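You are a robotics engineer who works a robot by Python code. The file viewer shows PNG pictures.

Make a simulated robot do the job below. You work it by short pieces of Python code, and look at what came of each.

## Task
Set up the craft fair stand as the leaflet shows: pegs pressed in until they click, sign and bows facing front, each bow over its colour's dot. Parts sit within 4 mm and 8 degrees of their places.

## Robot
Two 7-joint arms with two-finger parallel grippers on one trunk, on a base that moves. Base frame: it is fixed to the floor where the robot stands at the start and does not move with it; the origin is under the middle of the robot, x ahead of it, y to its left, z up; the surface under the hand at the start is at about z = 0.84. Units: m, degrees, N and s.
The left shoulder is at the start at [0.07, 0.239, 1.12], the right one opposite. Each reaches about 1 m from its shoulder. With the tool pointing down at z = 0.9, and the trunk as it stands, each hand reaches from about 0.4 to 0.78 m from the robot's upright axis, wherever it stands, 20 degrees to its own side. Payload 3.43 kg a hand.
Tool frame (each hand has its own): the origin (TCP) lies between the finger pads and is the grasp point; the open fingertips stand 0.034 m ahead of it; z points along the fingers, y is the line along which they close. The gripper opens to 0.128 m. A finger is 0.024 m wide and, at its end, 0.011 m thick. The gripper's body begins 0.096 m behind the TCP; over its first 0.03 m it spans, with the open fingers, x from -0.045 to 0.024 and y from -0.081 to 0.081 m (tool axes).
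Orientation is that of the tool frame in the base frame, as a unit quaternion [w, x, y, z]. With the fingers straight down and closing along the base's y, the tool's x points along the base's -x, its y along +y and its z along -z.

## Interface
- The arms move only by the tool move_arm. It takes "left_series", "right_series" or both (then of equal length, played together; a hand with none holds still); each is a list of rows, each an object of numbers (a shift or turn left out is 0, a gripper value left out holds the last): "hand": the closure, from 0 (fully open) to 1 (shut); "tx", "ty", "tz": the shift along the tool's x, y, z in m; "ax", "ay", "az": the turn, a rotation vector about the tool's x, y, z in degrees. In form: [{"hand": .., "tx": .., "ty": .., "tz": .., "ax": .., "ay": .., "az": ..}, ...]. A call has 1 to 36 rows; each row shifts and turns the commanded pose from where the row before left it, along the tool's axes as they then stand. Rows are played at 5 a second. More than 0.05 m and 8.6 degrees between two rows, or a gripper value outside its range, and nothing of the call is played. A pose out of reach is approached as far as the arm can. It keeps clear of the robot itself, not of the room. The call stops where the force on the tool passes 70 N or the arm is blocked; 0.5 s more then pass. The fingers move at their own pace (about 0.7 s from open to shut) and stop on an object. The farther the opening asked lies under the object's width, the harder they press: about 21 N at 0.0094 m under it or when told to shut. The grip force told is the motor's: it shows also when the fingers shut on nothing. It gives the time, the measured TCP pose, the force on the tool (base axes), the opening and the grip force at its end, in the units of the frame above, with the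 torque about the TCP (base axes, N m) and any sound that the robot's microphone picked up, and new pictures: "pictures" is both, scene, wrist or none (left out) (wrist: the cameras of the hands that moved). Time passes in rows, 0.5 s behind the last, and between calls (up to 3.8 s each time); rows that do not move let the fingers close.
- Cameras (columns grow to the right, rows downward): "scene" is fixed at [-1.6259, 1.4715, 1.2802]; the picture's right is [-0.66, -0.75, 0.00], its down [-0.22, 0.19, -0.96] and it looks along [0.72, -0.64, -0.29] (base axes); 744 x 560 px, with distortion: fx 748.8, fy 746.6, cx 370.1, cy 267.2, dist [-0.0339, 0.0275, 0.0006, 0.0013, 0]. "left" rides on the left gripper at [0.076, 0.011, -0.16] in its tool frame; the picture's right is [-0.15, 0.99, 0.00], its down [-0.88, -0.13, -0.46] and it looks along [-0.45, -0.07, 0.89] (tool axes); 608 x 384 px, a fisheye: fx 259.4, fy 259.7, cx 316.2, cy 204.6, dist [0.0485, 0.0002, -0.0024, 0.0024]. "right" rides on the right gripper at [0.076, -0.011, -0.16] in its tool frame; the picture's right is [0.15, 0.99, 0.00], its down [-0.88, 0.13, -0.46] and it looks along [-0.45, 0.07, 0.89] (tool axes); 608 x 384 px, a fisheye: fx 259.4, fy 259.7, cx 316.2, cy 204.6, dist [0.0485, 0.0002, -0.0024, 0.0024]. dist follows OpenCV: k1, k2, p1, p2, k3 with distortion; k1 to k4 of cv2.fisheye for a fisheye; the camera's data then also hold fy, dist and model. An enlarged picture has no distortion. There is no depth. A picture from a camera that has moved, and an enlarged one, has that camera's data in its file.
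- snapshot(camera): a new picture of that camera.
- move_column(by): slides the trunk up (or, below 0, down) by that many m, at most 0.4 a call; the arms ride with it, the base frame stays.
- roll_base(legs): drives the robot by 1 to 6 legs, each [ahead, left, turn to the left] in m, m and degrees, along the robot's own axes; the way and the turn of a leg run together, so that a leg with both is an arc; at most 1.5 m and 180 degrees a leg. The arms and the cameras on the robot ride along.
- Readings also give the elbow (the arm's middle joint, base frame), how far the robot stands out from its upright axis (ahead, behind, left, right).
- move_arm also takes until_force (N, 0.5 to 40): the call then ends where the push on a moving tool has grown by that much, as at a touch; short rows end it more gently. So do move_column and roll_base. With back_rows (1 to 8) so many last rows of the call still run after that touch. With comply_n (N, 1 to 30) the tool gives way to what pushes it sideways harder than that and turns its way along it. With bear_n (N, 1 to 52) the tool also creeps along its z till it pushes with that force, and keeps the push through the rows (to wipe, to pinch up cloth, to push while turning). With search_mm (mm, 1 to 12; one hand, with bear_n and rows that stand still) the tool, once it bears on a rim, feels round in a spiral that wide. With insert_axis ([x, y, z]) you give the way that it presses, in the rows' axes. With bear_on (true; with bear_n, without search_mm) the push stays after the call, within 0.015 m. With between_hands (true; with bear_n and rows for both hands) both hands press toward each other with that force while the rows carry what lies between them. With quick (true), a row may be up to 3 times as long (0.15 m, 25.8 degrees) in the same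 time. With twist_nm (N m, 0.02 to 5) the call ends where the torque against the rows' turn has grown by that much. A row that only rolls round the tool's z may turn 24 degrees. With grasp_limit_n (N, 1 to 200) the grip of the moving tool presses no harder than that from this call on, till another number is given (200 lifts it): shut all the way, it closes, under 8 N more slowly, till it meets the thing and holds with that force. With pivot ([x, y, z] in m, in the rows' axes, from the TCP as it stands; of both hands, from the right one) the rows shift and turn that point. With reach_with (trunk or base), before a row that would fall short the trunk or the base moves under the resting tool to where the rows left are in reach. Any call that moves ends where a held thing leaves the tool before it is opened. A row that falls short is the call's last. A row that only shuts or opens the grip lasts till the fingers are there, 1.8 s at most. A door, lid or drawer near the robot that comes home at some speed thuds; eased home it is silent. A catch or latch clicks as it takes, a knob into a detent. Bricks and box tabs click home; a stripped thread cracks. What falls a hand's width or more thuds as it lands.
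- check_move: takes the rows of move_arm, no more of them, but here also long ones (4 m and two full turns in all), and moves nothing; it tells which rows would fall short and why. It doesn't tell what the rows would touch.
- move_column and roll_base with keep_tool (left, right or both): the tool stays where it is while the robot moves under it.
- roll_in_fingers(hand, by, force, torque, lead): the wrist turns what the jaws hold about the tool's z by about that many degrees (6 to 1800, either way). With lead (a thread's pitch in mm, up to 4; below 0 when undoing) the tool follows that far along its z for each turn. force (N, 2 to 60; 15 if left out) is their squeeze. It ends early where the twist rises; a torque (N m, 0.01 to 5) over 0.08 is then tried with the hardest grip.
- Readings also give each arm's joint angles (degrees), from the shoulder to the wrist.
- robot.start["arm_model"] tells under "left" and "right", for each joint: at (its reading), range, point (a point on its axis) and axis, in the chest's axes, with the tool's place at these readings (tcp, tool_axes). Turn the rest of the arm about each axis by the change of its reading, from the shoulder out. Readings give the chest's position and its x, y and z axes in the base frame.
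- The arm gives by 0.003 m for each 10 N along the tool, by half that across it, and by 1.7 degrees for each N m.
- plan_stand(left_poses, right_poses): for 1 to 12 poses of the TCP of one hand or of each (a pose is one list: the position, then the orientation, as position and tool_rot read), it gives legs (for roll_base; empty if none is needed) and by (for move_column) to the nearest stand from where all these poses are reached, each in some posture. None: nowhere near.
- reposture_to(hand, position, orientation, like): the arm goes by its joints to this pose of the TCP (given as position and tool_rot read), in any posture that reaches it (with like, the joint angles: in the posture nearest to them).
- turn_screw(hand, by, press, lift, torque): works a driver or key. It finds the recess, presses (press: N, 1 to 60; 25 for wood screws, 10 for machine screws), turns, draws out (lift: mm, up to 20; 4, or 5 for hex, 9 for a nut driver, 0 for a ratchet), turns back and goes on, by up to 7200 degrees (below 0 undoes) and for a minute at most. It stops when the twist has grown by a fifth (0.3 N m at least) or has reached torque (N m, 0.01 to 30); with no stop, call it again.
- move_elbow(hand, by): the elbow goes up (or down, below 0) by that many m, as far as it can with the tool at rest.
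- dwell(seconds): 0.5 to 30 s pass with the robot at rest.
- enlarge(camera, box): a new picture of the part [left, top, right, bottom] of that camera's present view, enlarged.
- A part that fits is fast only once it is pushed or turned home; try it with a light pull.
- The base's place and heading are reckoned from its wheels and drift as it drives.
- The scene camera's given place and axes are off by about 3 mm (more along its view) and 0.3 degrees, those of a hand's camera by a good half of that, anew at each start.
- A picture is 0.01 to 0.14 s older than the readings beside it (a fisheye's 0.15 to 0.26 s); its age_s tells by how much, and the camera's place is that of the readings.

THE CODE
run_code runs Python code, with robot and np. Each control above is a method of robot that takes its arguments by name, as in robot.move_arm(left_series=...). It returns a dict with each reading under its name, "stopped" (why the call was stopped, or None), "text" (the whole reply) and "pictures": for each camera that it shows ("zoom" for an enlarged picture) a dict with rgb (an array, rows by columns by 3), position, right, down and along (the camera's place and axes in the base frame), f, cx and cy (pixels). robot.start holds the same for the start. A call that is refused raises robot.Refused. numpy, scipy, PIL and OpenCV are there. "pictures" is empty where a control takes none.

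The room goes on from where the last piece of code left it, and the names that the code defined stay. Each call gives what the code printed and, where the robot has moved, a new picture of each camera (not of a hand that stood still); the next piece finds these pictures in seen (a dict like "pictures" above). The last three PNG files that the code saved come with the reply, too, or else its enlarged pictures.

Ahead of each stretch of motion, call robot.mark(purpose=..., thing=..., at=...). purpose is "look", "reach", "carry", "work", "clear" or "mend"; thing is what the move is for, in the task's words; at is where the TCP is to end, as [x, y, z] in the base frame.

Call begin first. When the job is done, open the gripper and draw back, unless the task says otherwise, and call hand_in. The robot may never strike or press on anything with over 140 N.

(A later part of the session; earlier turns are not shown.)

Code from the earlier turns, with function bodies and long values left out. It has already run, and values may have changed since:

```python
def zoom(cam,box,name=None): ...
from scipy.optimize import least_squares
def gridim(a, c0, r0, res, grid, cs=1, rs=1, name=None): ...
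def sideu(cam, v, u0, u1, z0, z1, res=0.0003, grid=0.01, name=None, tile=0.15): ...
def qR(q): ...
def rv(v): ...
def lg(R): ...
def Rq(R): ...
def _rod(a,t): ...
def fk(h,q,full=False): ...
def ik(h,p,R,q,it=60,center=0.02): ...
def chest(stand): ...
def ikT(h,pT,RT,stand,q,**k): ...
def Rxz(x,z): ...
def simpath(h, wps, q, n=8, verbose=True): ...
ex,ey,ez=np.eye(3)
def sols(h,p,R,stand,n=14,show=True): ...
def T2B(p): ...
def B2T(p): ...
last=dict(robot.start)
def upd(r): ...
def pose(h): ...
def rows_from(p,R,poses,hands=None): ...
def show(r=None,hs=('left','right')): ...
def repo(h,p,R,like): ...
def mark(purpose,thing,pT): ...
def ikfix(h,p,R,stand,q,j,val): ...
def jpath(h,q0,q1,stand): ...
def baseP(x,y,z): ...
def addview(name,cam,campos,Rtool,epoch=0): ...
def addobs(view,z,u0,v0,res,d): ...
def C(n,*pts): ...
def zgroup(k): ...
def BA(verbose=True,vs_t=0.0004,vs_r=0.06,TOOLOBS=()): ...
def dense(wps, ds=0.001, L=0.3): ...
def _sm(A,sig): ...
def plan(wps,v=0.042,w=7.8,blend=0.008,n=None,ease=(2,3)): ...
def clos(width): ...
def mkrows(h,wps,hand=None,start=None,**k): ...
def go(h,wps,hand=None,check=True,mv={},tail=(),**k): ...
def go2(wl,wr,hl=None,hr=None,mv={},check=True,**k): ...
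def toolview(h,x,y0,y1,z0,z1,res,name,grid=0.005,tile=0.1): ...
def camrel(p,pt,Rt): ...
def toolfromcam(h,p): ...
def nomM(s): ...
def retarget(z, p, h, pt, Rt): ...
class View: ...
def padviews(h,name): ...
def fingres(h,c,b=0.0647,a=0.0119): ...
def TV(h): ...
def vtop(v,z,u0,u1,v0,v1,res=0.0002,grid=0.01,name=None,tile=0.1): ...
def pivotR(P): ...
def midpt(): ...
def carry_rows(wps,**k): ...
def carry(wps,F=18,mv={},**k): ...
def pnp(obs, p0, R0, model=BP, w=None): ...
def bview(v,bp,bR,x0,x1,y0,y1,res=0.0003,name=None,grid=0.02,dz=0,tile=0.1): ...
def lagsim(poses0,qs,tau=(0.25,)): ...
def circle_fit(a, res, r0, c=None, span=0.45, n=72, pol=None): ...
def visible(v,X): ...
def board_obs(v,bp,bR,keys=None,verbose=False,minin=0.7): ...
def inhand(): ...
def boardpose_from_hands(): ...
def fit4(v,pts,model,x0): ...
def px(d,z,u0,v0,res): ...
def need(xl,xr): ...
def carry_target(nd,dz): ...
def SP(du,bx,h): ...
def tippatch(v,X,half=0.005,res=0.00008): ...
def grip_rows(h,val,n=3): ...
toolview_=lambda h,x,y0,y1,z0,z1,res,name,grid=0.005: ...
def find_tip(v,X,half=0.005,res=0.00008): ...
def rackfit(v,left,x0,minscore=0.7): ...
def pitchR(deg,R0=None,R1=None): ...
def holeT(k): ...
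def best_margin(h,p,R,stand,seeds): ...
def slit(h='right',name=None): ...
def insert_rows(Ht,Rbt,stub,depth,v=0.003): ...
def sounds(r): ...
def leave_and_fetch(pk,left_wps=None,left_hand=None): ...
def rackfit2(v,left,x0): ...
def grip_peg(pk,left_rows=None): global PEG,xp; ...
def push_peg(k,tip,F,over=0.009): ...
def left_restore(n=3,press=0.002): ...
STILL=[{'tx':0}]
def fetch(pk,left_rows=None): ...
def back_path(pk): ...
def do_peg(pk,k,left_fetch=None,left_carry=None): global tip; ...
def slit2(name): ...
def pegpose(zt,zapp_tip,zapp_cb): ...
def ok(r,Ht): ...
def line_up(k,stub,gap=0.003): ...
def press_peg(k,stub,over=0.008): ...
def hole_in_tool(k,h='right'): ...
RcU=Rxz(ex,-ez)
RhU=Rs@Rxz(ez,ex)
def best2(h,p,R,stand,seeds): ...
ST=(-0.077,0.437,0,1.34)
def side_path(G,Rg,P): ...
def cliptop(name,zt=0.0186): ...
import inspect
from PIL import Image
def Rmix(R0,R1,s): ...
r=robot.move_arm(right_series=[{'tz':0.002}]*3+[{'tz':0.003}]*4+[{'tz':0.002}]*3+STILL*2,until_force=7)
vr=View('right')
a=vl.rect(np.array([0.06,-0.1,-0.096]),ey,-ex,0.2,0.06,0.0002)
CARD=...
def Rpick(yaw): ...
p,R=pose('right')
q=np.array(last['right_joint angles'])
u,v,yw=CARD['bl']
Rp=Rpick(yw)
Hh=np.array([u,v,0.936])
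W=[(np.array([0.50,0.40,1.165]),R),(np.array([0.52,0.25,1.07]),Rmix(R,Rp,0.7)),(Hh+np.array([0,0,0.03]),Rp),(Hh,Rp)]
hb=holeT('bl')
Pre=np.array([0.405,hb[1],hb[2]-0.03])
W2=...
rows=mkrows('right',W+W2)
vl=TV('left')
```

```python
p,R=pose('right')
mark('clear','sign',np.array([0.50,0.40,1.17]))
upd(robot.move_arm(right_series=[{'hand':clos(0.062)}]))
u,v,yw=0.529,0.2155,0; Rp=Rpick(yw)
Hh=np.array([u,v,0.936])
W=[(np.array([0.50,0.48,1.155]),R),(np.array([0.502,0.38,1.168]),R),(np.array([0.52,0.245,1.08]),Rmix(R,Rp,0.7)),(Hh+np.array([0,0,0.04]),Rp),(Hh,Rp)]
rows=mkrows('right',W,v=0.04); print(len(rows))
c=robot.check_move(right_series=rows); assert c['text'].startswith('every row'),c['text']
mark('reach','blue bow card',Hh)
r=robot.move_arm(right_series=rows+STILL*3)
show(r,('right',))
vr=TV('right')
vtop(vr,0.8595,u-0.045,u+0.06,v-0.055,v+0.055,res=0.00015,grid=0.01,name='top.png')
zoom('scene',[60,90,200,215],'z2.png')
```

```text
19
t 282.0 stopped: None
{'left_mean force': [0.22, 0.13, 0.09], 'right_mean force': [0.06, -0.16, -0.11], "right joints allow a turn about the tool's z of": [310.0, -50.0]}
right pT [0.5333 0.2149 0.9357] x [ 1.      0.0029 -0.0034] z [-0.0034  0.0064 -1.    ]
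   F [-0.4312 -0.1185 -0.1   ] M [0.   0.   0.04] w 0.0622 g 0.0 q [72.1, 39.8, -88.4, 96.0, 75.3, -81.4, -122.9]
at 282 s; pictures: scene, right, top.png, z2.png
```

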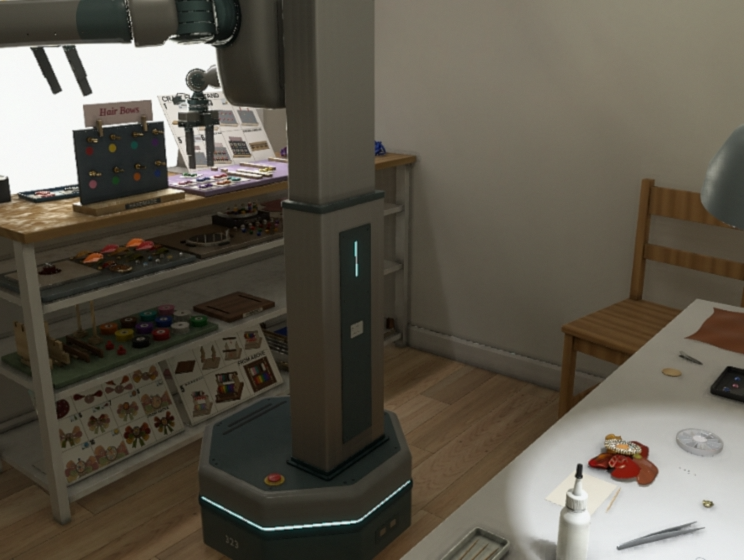

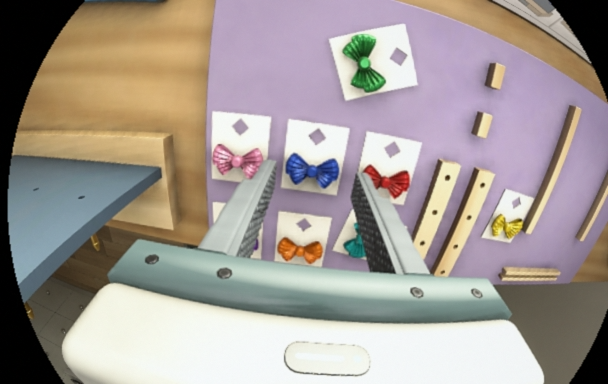

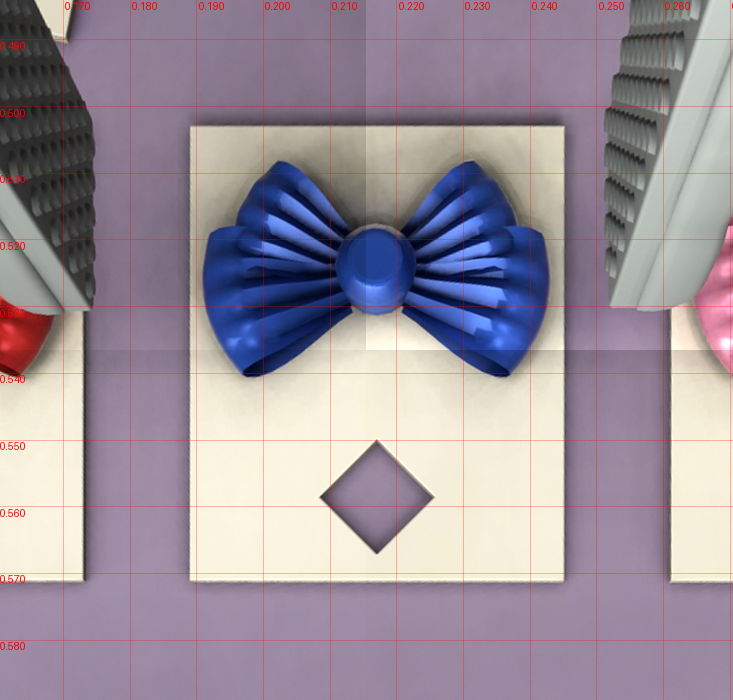

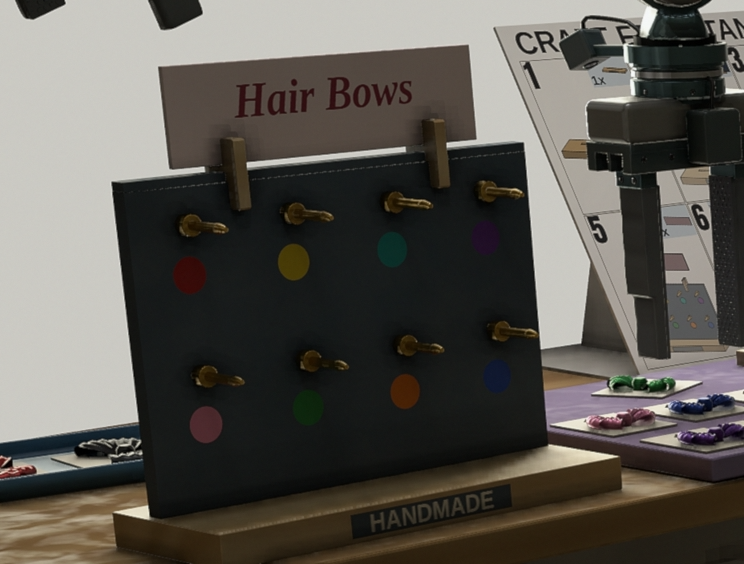

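```python
print({k:(getattr(x,'shape',x) if not isinstance(x,dict) else list(x)) for k,x in vr.__dict__.items()})
print([m for m in dir(vr) if not m.startswith('_')])
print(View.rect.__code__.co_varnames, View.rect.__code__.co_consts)
```

```text
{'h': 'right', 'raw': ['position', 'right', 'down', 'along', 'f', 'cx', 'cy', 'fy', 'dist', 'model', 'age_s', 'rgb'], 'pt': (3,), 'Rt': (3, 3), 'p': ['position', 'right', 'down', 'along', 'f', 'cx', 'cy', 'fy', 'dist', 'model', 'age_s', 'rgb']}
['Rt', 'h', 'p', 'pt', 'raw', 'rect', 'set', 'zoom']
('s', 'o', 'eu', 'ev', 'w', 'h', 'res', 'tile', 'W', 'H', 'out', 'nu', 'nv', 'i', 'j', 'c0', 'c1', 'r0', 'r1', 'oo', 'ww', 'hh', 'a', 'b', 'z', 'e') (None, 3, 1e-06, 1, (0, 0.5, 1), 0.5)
at 282 s; pictures: none, as the robot has not moved
```

```python
import cv2
from scipy.ndimage import map_coordinates, gaussian_filter
print(vr.p['position'], vr.pt, View('right').p['position'])
# card frame: origin at bow centre on the card's front face, x toward top, z into the card (like the tool), y = z cross x
HX=0.0297; HD=0.0085
def card_model():
    P=[];N=[]
    def seg(a,b,n,m):
        for t in np.linspace(0.08,0.92,m):
            P.append(np.array(a)*(1-t)+np.array(b)*t); N.append(n)
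    seg((0.042,-0.028),(0.042,0.028),(1,0),24); seg((-0.026,-0.028),(-0.026,0.028),(-1,0),24)
    seg((-0.026,0.028),(0.042,0.028),(0,1),28); seg((-0.026,-0.028),(0.042,-0.028),(0,-1),28)
    s=2**-.5
    for a,b in [(1,1),(1,-1),(-1,1),(-1,-1)]:
        seg((HX+a*HD,0),(HX,b*HD),(-a*s,-b*s),9)
    return np.c_[np.array(P),np.zeros(len(P))],np.c_[np.array(N,float),np.zeros(len(N))]
CP,CN=card_model()
def fit_card(v,p0,R0,free=(1,1,0,0,0,1),name=None,rng=(0.005,0.002,0.0009),res=0.00015,sig=(1,1,0.002,0.05,0.05,1),use=None):
    o=p0+R0@np.array([0.052,-0.04,0]); eu=R0[:,1]; ev=-R0[:,0]
    a=np.float32(v.rect(o,eu,ev,0.08,0.088,res,0.2)); C=v.p['position']
    g=gaussian_filter(np.log(a[...,1]+12),1.0)
    def topx(X):
        d=X-C; t=((p0-C)@R0[:,2])/(d@R0[:,2]); Y=C+d*t[:,None]-o
        return np.c_[Y@eu/res-0.5,Y@ev/res-0.5]
    fr=np.array(free,bool); x=np.zeros(6)
    def PR(x): return p0+R0@x[:3], R0@rv(x[3:])
    sel=np.ones(len(CP),bool) if use is None else use(CP)
    for rg in rng:
        p,R=PR(x); A=topx(p+CP@R.T); B=topx(p+(CP+CN*0.001)@R.T); n=B-A; n/=np.linalg.norm(n,axis=1)[:,None]
        ts=np.arange(-rg/res,rg/res+.01,0.25)
        S=A[:,None,:]+ts[None,:,None]*n[:,None,:]
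        f=lambda S: map_coordinates(g,[S[...,1],S[...,0]],order=1,mode='nearest')
        e=np.exp(f(S-n[:,None,:]*1.0))-np.exp(f(S+n[:,None,:]*1.0))
        j=e.argmax(1); st=e.max(1); Q=A+ts[j][:,None]*n
        good=sel&(st>max(4,0.25*np.percentile(st[sel],75)))&(j>0)&(j<len(ts)-1)
        def resid(y):
            xx=np.zeros(6); xx[fr]=y; p,R=PR(xx)
            d=((topx(p+CP[good]@R.T)-Q[good])*n[good]).sum(1)*res/0.0002
            return np.r_[d,(xx/np.array(sig))[fr]]
        s=least_squares(resid,x[fr],loss='cauchy',x_scale=np.array([1e-3]*3+[.02]*3)[fr]); x[fr]=s.x
    d=resid(s.x)[:good.sum()]*0.0002; inl=np.abs(d)<0.0004
    p,R=PR(x)
    if name:
        im=np.uint8(np.clip(a,0,255)).copy()
        for q_ in topx(p+CP@R.T): cv2.circle(im,(int(round(q_[0])),int(round(q_[1]))),1,(255,0,0),-1)
        for q_ in Q[good][inl]: cv2.circle(im,(int(round(q_[0])),int(round(q_[1]))),1,(0,255,0),-1)
        if name is True: return p,R,int(inl.sum()),float(np.sqrt(np.mean(d[inl]**2))),im
        Image.fromarray(im).save(name)
    return p,R,int(inl.sum()),float(np.sqrt(np.mean(d[inl]**2)))
ims=[]
for k,(u_,v_,y_) in {'bl':(0.529,0.217,0),'pi':(0.529,0.289,0),'re':(0.529,0.145,0),'or':(0.434,0.217,0),'gr':(0.631,0.187,-66),'ye':(0.498,-0.033,-3)}.items():
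    p_,R_,n_,e_,im=fit_card(vr,np.array([u_,v_,0.8595]),Rpick(y_),name=True)
    print(k,p_,np.degrees(np.arctan2(R_[1,0],R_[0,0])).round(2),n_,round(e_*1000,3)); ims.append(im)
Image.fromarray(np.vstack([np.hstack(ims[:3]),np.hstack(ims[3:])])).save('fit.png')
```

```text
[0.6101 0.2246 1.0946] [0.5333 0.2149 0.9357] [ 0.0763 -0.0104 -0.1591]
bl [0.5289 0.2169 0.8595] -0.01 140 0.117
pi [0.529  0.2892 0.8595] -0.03 119 0.149
re [0.5289 0.1447 0.8595] 0.01 110 0.132
or [0.4337 0.217  0.8595] -0.05 108 0.072
gr [0.6313 0.1853 0.8595] -65.79 140 0.104
ye [ 0.4993 -0.0324  0.8595] -3.34 131 0.13
at 282 s; pictures: fit.png
```

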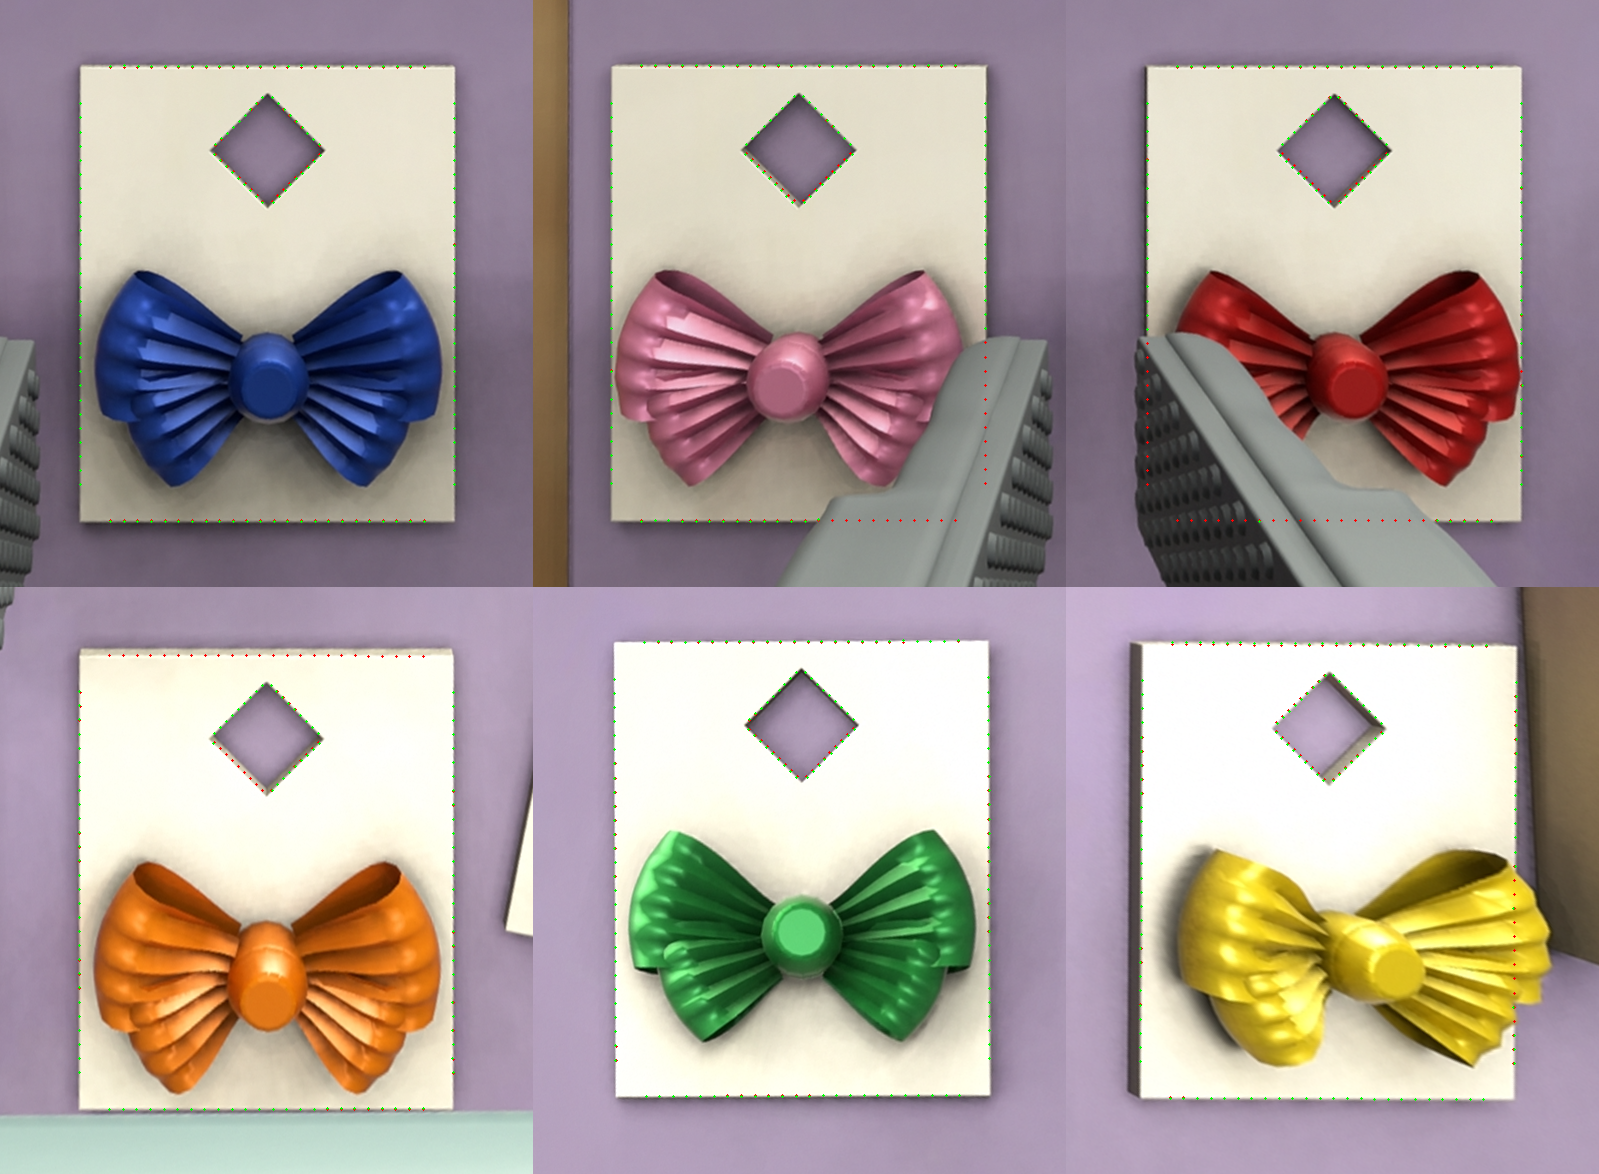

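```python
CARD.update({'bl':(0.529,0.217,0),'pi':(0.529,0.289,0),'re':(0.529,0.1447,0),'or':(0.4337,0.217,0),'pu':(0.4337,0.289,0),'gr':(0.6313,0.1853,-65.8),'ye':(0.4993,-0.0324,-3.3)})
NAME={'re':'red','ye':'yellow','te':'teal','pu':'purple','pi':'pink','gr':'green','or':'orange','bl':'blue'}
ZC=0.0365
def down_rows(pc,Rc):
    p,R=pose('right')
    dyaw=lg(R.T@Rc)[2]
    Rn=R@rv(ez*dyaw) if abs(dyaw)>np.radians(0.5) else R
    Gp=pc-Rn[:,2]*ZC
    d=Gp-p; 
    fr=[(0.15,0.3),(0.4,0.7),(0.65,1),(0.85,1),(1,1)]
    poses=[]
    for fz,fl in fr:
        poses.append((p+np.array([d[0]*fl,d[1]*fl,d[2]*fz]),Rmix(R,Rn,fl)))
    return Gp,rows_from(p,R,poses)
pc,Rc,n_,e_=fit_card(vr,np.array([0.529,0.217,0.8595]),Rpick(0))
Gp,rows=down_rows(pc,Rc); print(Gp); print(rows)
mark('reach','blue bow card',Gp)
r=robot.move_arm(right_series=rows+STILL*2,until_force=4)
show(r,('right',))
vt=View('right')
print(fit_card(vt,np.array([0,0,ZC]),np.eye(3),free=(1,1,1,0,0,1),name='fit.png'))
zoom('scene',[170,150,230,195],'z2.png')
```

```text
[0.529  0.2166 0.896 ]
[{'tx': -0.001273236644619749, 'ty': -0.0004880269280672576, 'tz': 0.005962716581703548, 'ax': 0.0, 'ay': 0.0, 'az': 0.0}, {'tx': -0.0016909264064865674, 'ty': -0.0006380637237866135, 'tz': 0.009935284613700732, 'ax': 0.0, 'ay': 0.0, 'az': 0.0}, {'tx': -0.0012597917386068492, 'ty': -0.0004627492341278527, 'tz': 0.009932708257895589, 'ax': 0.0, 'ay': 0.0, 'az': 0.0}, {'tx': 2.6889812026021354e-05, 'ty': 5.055538787881039e-05, 'tz': 0.00793998335238408, 'ax': 0.0, 'ay': 0.0, 'az': 0.0}, {'tx': 2.0167359019516206e-05, 'ty': 3.791654090910815e-05, 'tz': 0.005954987514288116, 'ax': 0.0, 'ay': 0.0, 'az': 0.0}]
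t 284.1 stopped: None
{'left_mean force': [0.09, 0.06, -0.02], 'right_mean force': [0.08, 0.63, 0.03], "right joints allow a turn about the tool's z of": [320.0, -50.0]}
right pT [0.5267 0.2168 0.8952] x [ 1.      0.0029 -0.0034] z [-0.0034  0.0064 -1.    ]
   F [ 0.5293  0.0991 -1.    ] M [-0.0196  0.0039  0.02  ] w 0.0622 g 0.1 q [69.2, 38.8, -90.4, 94.2, 72.8, -77.7, -122.8]
(array([0.0012, 0.0013, 0.0373]), array([[ 1.    , -0.0047,  0.    ],
       [ 0.0047,  1.    ,  0.    ],
       [ 0.    ,  0.    ,  1.    ]]), 140, 0.00010430314887456183)
at 284 s; pictures: scene, right, fit.png, z2.png
```

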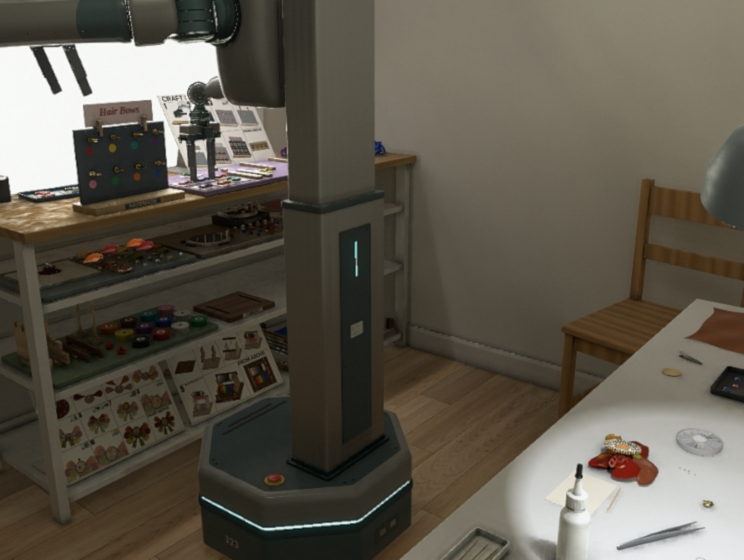

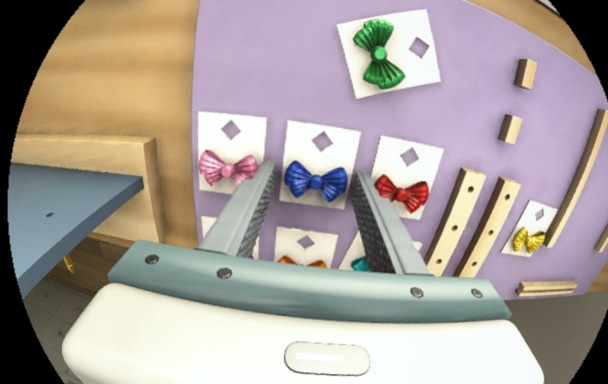

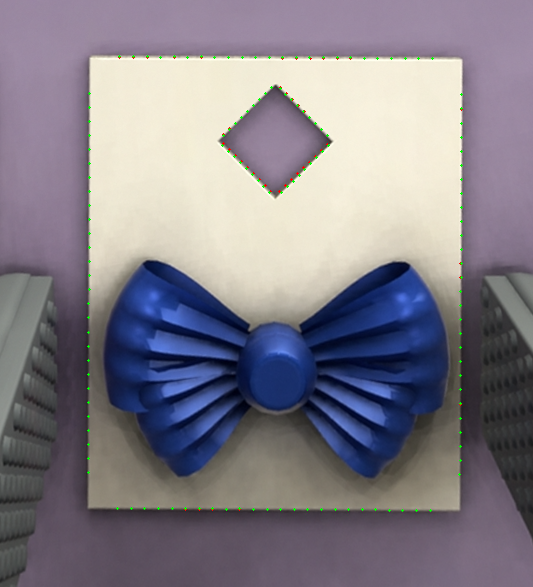

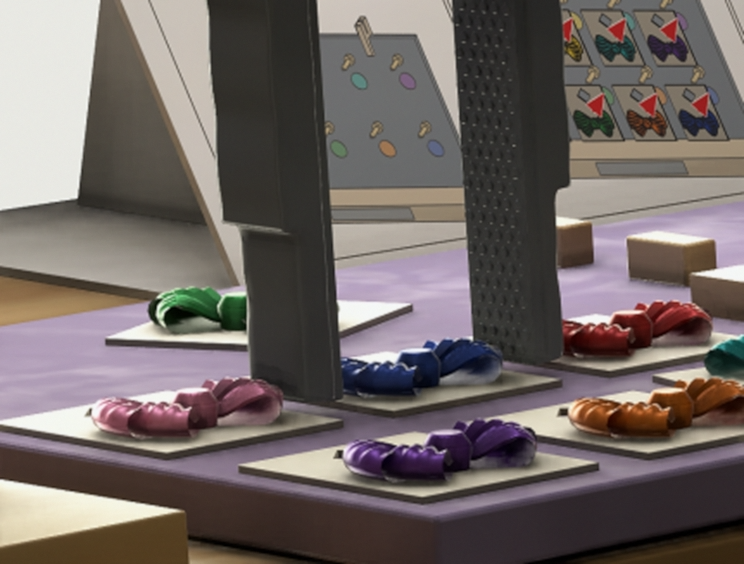

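```python
r=robot.move_arm(right_series=[{'hand':1.0}],grasp_limit_n=12)
show(r,('right',)); print(sounds(r))
vt=View('right')
print(fit_card(vt,np.array([0,0,ZC]),np.eye(3),free=(1,1,1,0,0,1),name='fit.png'))
zoom('scene',[170,150,230,195],'z2.png')
```

```text
t 285.3 stopped: None
{'left_mean force': [-0.08, -0.11, -0.09], 'right_mean force': [-0.1, -0.14, 0.29], "right joints allow a turn about the tool's z of": [320.0, -50.0]}
right pT [0.5268 0.2169 0.8953] x [ 1.      0.0029 -0.0042] z [-0.0042 -0.0016 -1.    ]
   F [ 1.4501  0.6304 -0.5   ] M [ 0.0177 -0.0137 -0.03  ] w 0.0486 g 10.6 q [69.3, 38.7, -90.5, 94.2, 72.6, -78.0, -122.6]
[]
(array([0.0012, 0.0001, 0.0364]), array([[ 0.9999, -0.0101,  0.    ],
       [ 0.0101,  0.9999,  0.    ],
       [ 0.    ,  0.    ,  1.    ]]), 111, 0.000115262463342858)
at 285 s; pictures: scene, right, fit.png, z2.png
```

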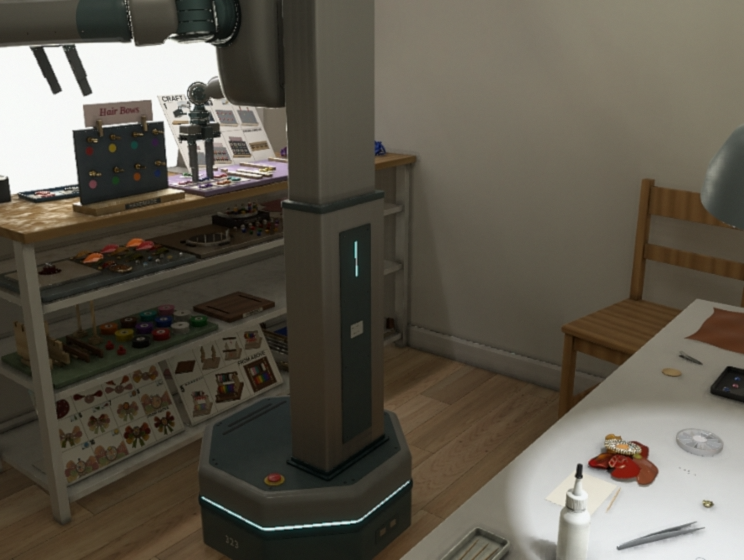

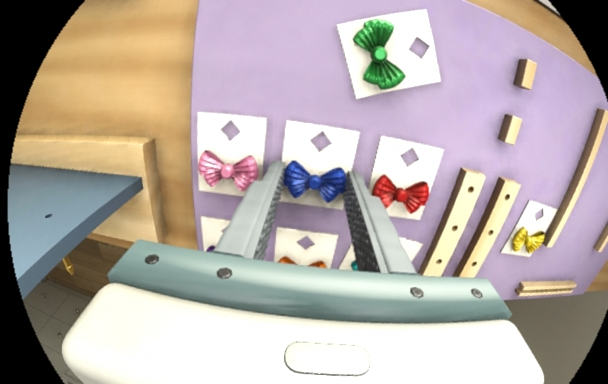

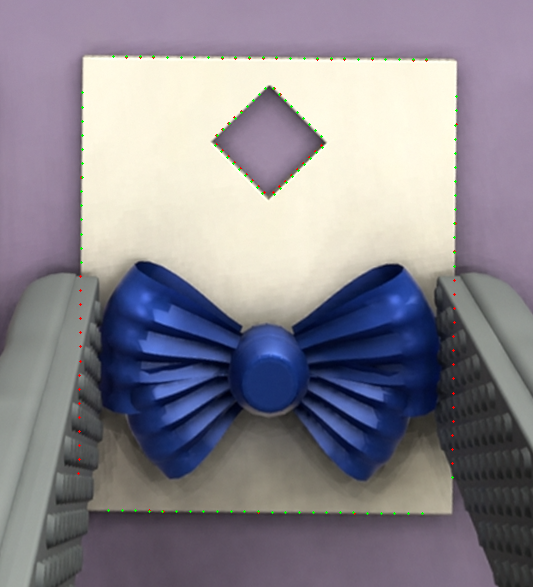

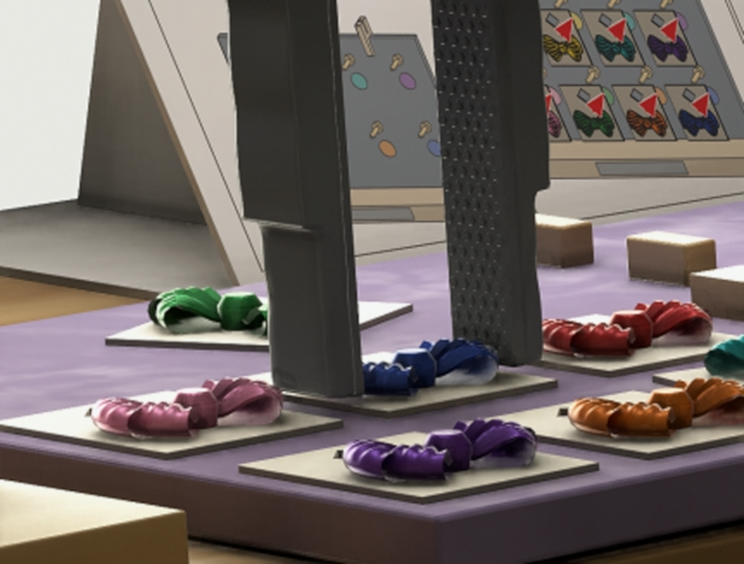

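```python
HOLE_T=np.array([0.0309,0.0003,0.0384])
def pre_pose(k,gap=0.010,ht=None):
    ht=HOLE_T if ht is None else ht
    return holeT(k)-RhU[:,2]*(0.042+gap)-RhU@ht
p,R=pose('right'); q=np.array(last['right_joint angles'])
Pre=pre_pose('bl'); print(Pre)
W=[(p+np.array([0,0,0.035]),R),(np.array([0.46,0.265,0.965]),Rmix(R,RhU,0.5)),(np.array([0.402,0.35,0.925]),RhU),(Pre,RhU)]
simpath('right',[(p,R,ST)]+[(a,b,ST) for a,b in W],q)
rows=mkrows('right',W,v=0.03,w=6.5); print(len(rows))
c=robot.check_move(right_series=rows); assert c['text'].startswith('every row'),c['text']
mark('carry','blue bow card to its peg',Pre)
r=robot.move_arm(right_series=rows+STILL*3)
show(r,('right',)); print(sounds(r), last['right_elbow'])
vt=View('right')
print(fit_card(vt,np.array([0.0012,0,0.0364]),np.eye(3),free=(1,1,1,1,1,1),name='fit.png'))
try: print(hole_in_tool('bl'))
except Exception as e: print(e)
zoom('scene',[60,100,220,220],'z2.png')
```

```text
[0.4076 0.4087 0.9121]
   right [  74.   39.  -93.   96.   76.  -79. -121.] err 0.0000 margin 36 elbow [ 0.33 -0.05  1.24]
   right [ 61.  43. -97. 133.  12. -89. -86.] err 0.0000 margin 11 elbow [ 0.28 -0.07  1.17]
   right [ 18.  29. -84. 114. -69. -82. -87.] err 0.0000 margin 10 elbow [0.11 0.02 0.97]
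   right [  7.  18. -69. 108. -76. -69. -93.] err 0.0000 margin 30 elbow [0.05 0.09 0.93]
19
t 290.6 stopped: None
{'left_mean force': [-0.27, 0.23, 0.19], 'right_mean force': [0.2, 0.07, -0.06], "right joints allow a turn about the tool's z of": [260.0, -100.0]}
right pT [0.408  0.4081 0.9108] x [-0.0015 -0.0013  1.    ] z [0.9998 0.0183 0.0016]
   F [ 0.4138 -0.9994 -0.6   ] M [ 0.0059 -0.0216 -0.01  ] w 0.0486 g 10.3 q [32.9, 21.0, -102.9, 108.3, -61.2, -98.2, -81.2]
[] [0.1874, 0.1127, 0.9896]
(array([0.0013, 0.    , 0.0352]), array([[ 0.9976, -0.0079, -0.0689],
       [ 0.0085,  0.9999,  0.0076],
       [ 0.0688, -0.0081,  0.9976]]), 71, 0.00010967023727268266)
(array([ 0.032 , -0.0013,  0.0897]), array([[-0.0046,  1.    , -0.0025],
       [-1.    , -0.0046,  0.0045],
       [ 0.0045,  0.0026,  1.    ]]), np.float64(0.020335616385513247), 7, array([0.4961, 0.5187, 0.8606]), array([[-0.0138,  0.0009,  0.9999],
       [ 0.9999,  0.0034,  0.0138],
       [-0.0034,  1.    , -0.001 ]]))
at 291 s; pictures: scene, right, fit.png, z2.png
```

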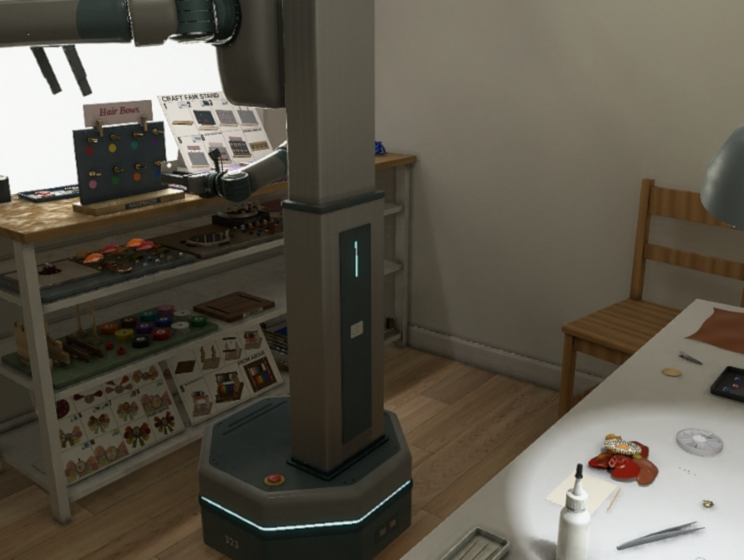

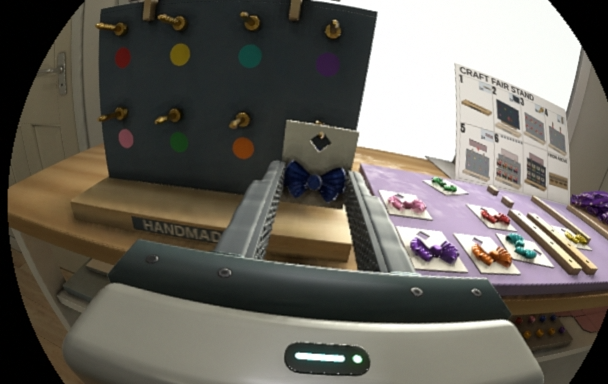

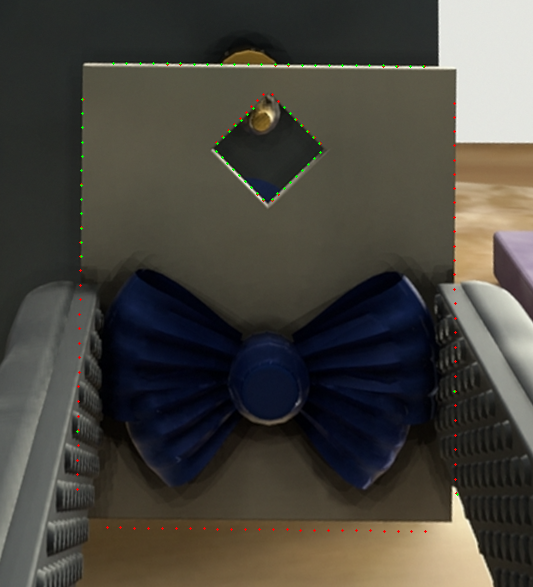

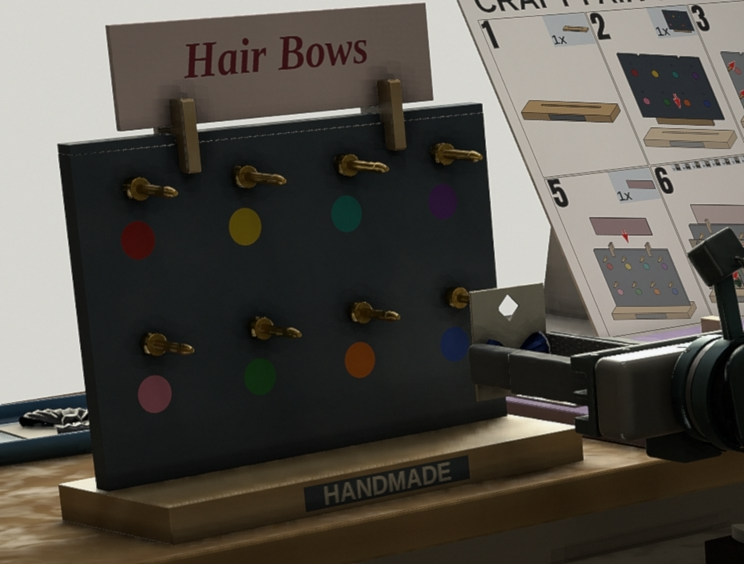

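```python
p,R=pose('right')
def thread_rows(tip,mid,zb,ht,zf=0.0364,stand=0.0225,rest=0.0043):
    # tip, mid: peg axis (x,y) in tool at its tip / at its middle; zb: board face in tool
    adv=zb-(zf+stand); g=zb-0.042-zf-0.002
    a=np.array(tip)-ht[:2]-np.array([0.0004,0]); b=np.array(mid)-ht[:2]-np.array([rest,0])
    pts=[np.r_[a*0.5,g*0.35],np.r_[a,g*0.8],np.r_[a,g+0.003],np.r_[a,g+0.008],np.r_[a,g+0.013],np.r_[a*0.6+b*0.4,(g+0.013+adv)/2],np.r_[a*0.2+b*0.8,adv-0.001],np.r_[b,adv]]
    d=np.diff(np.vstack([np.zeros(3),pts]),axis=0)
    return [{'tx':float(x),'ty':float(y),'tz':float(z)} for x,y,z in d],pts[-1]
rows,tot=thread_rows((0.0329,0.0001),(0.0324,-0.0006),0.0897,np.array([0.0309,0.0004]))
print(tot)
mark('carry','hang the blue bow card on its peg',p+R@tot)
r=robot.move_arm(right_series=rows+STILL*2,until_force=3)
show(r,('right',)); print(sounds(r))
vt=View('right')
a=vt.rect(np.array([0.0532,-0.04,0.0364]),ey,-ex,0.08,0.088,0.00015,0.2); Image.fromarray(np.uint8(a)).save('fit.png')
print(hole_in_tool('bl')[0])
vl=TV('left')
vtop(vl,0.943,0.44,0.51,0.36,0.50,res=0.00015,grid=0.005,name='topl.png')
zoom('scene',[140,150,190,188],'z2.png')
```

```text
[-0.0028 -0.001   0.0308]
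t 292.8 stopped: None
{'left_mean force': [0.08, 0.13, -0.2], 'right_mean force': [0.38, -0.35, 0.51], "right joints allow a turn about the tool's z of": [260.0, -110.0]}
right pT [0.4383 0.4111 0.9091] x [-0.0032 -0.004   1.    ] z [0.9998 0.0185 0.0033]
   F [ 0.2962 -1.0781  1.2   ] M [-0.0058 -0.0294  0.    ] w 0.0486 g 10.0 q [34.4, 20.5, -100.9, 105.2, -58.9, -95.1, -79.7]
[]
[0.0343 0.0016 0.0598]
at 293 s; pictures: scene, right, fit.png, topl.png, z2.png
```

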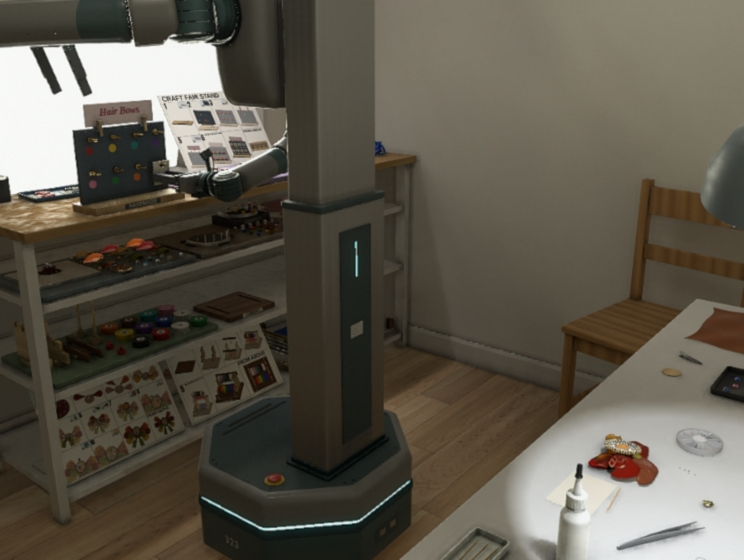

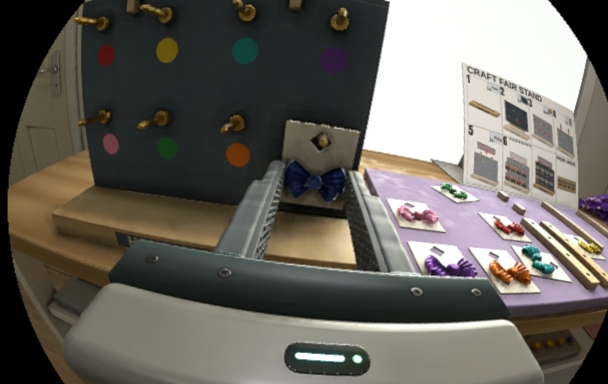

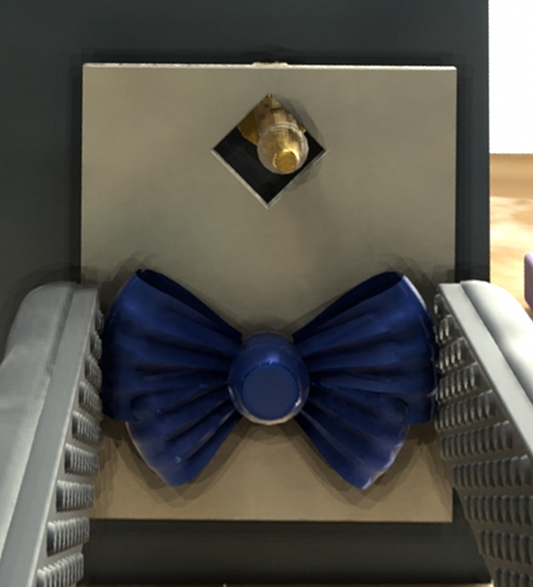

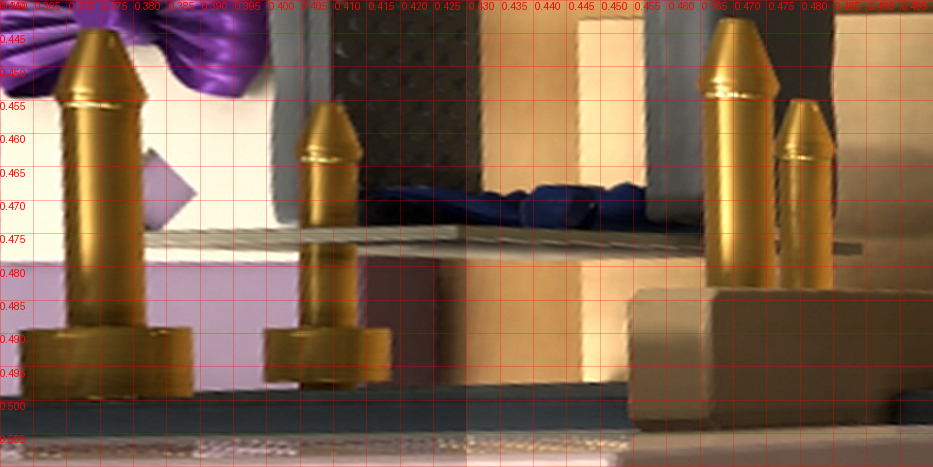

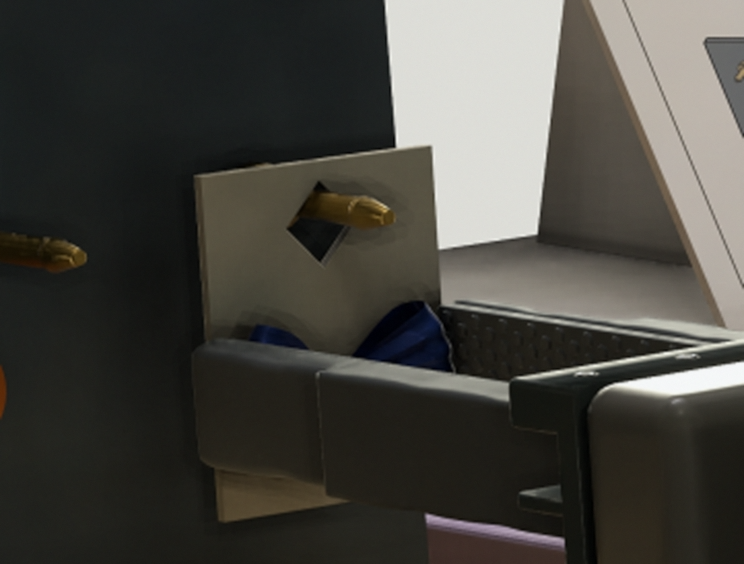

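```python
p,R=pose('right')
mark('clear','blue bow card',p-R[:,2]*0.035)
r=robot.move_arm(right_series=[{'hand':clos(0.061)}]+STILL*2)
show(r,('right',)); print(sounds(r))
vt=View('right')
a=vt.rect(np.array([0.0532,-0.04,0.0364]),ey,-ex,0.08,0.088,0.00015,0.2); Image.fromarray(np.uint8(a)).save('fit.png')
vl=TV('left')
vtop(vl,0.943,0.44,0.51,0.36,0.50,res=0.00015,grid=0.005,name='topl.png')
zoom('scene',[140,150,190,188],'z2.png')
```

```text
t 293.8 stopped: None
{'left_mean force': [-0.19, -0.21, -0.13], 'right_mean force': [0.04, 0.03, 0.3], "right joints allow a turn about the tool's z of": [260.0, -110.0]}
right pT [0.4386 0.4113 0.9091] x [-0.0032 -0.004   1.    ] z [0.9998 0.0185 0.0033]
   F [-0.2156 -0.0592  0.4   ] M [ 0.0098 -0.0019  0.    ] w 0.0615 g 0.0 q [34.4, 20.5, -100.9, 105.2, -58.8, -95.1, -79.8]
[]
at 294 s; pictures: scene, right, fit.png, topl.png, z2.png
```

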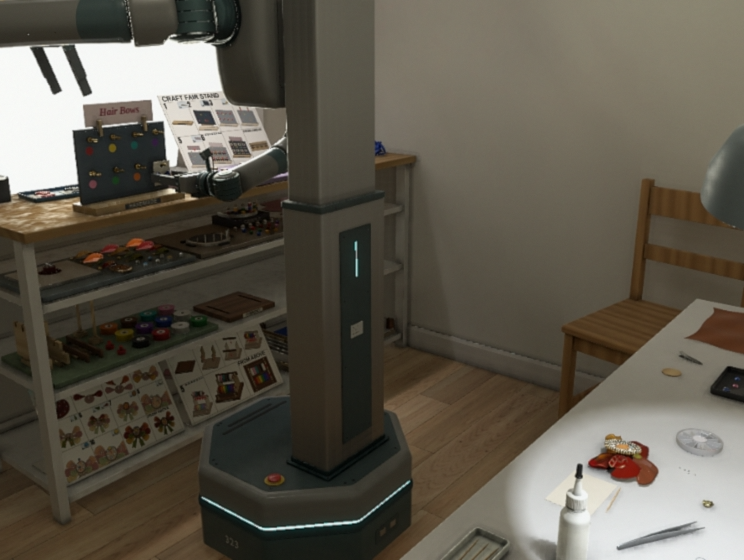

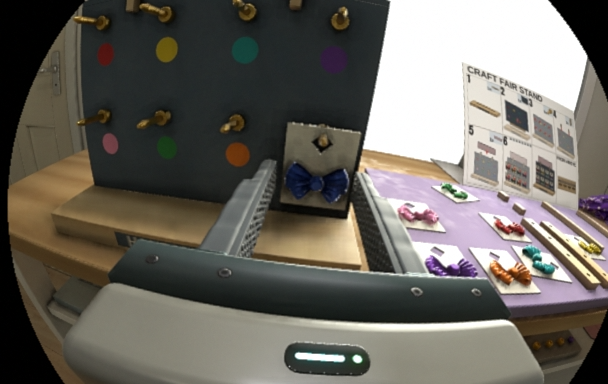

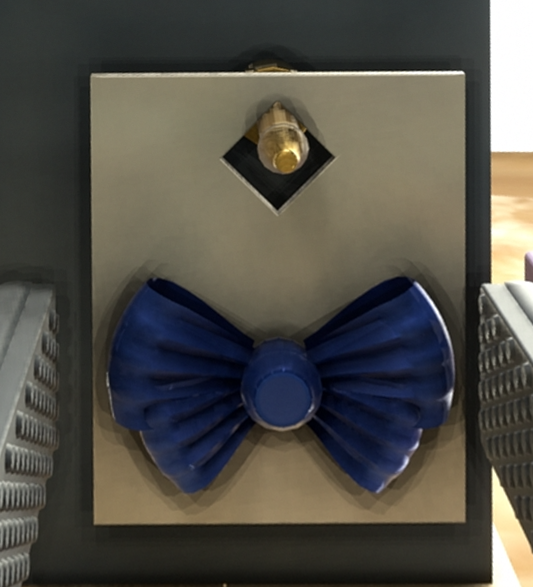

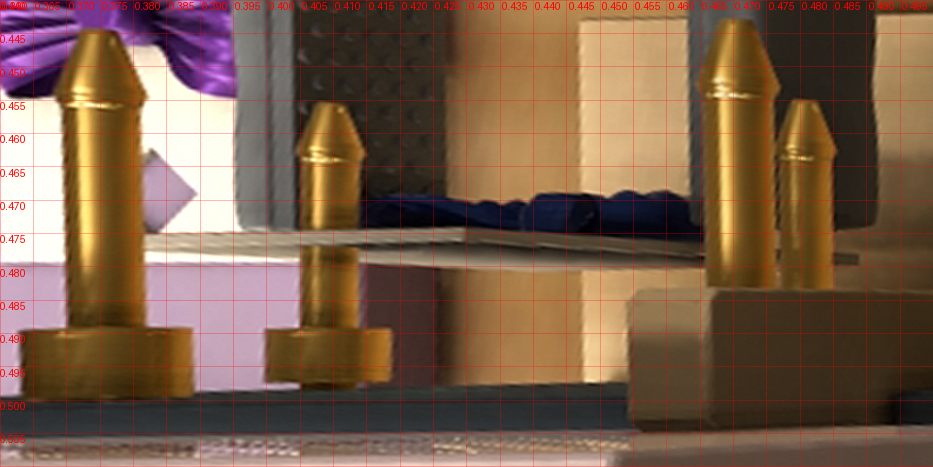

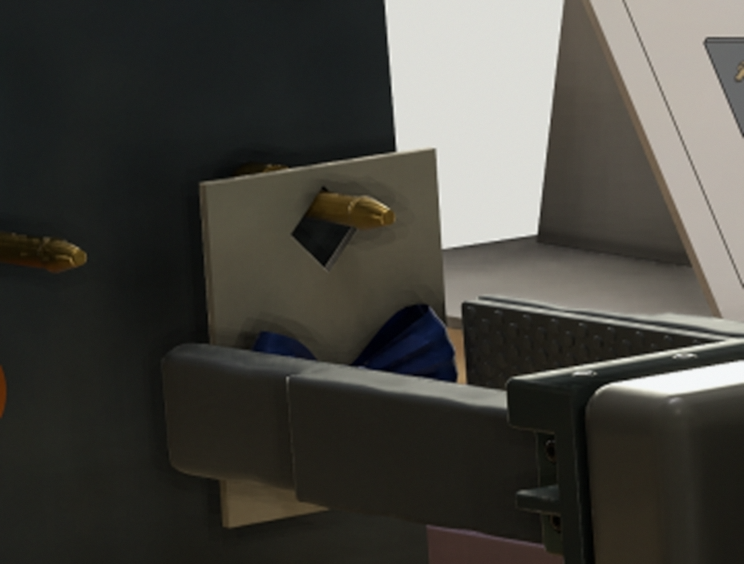

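```python
def back_way(k):
    p,R=pose('right'); u,v,yw=CARD[k]; Rp=Rpick(yw); Hh=np.array([u,v,0.936])
    p1=p-R[:,2]*0.04
    W=[(p1,R),(np.array([0.402,0.345,max(0.925,0.5*(p1[2]+0.945))]),R),(np.array([max(0.46,0.5*(0.40+u)),0.5*(0.33+min(v,0.23)),0.965]),Rmix(R,Rp,0.5)),(Hh+np.array([0,0,0.02]),Rp),(Hh,Rp)]
    return W,Hh
def carry_way(k,p,R,ht=None):
    Pre=pre_pose(k,ht=ht)
    W=[(p+np.array([0,0,0.035]),R),(np.array([max(0.46,0.5*(0.40+p[0])),0.5*(0.33+min(p[1],0.23)),0.965]),Rmix(R,RhU,0.5)),(np.array([0.402,0.345,max(0.925,0.5*(Pre[2]+0.945))]),RhU)]
    if Pre[1]>0.45: W.append((Pre+np.array([-0.006,-0.03,0.002]),RhU))
    W.append((Pre,RhU))
    return W,Pre
p,R=pose('right'); q=np.array(last['right_joint angles'])
W,Hh=back_way('or')
W2,Pre=carry_way('or',Hh-np.array([0,0,0.04]),Rpick(0))
simpath('right',[(p,R,ST)]+[(a,b,ST) for a,b in W+W2],q)
rows=mkrows('right',W,v=0.035,w=7); print(len(rows))
print(robot.check_move(right_series=rows)['text'])
rows2=mkrows('right',W+W2,v=0.045,w=8); print(len(rows2))
print(robot.check_move(right_series=rows2[:36])['text'])
```

```text
right [  9.  19. -74. 107. -76. -74. -91.] err 0.0000 margin 25 elbow [0.07 0.08 0.93]
   right [  2.  26. -63. 115. -75. -65. -93.] err 0.0000 margin 29 elbow [0.02 0.04 0.94]
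   right [  27.   34.  -54.  133.    4.  -94. -119.] err 0.0000 margin 11 elbow [ 0.17 -0.02  1.02]
   right [  64.   45.  -80.  116.   70.  -90. -111.] err 0.0000 margin 12 elbow [ 0.28 -0.09  1.2 ]
   right [  71.   45.  -93.  114.   71.  -81. -109.] err 0.0000 margin 27 elbow [ 0.3  -0.09  1.24]
   right [  72.   45.  -95.  114.   71.  -80. -109.] err 0.0000 margin 30 elbow [ 0.3  -0.08  1.24]
   right [ 61.  42. -97. 133.  12. -89. -85.] err 0.0000 margin 11 elbow [ 0.29 -0.06  1.17]
   right [ 18.  30. -84. 115. -69. -82. -88.] err 0.0000 margin 11 elbow [0.11 0.01 0.97]
   right [  6.  13. -70. 105. -78. -70. -95.] err 0.0000 margin 30 elbow [0.05 0.13 0.92]
   right [  4.   8. -67. 101. -80. -66. -96.] err 0.0000 margin 31 elbow [0.04 0.17 0.91]
19
every row is in reach
31
every row is in reach
at 294 s; pictures: scene
```

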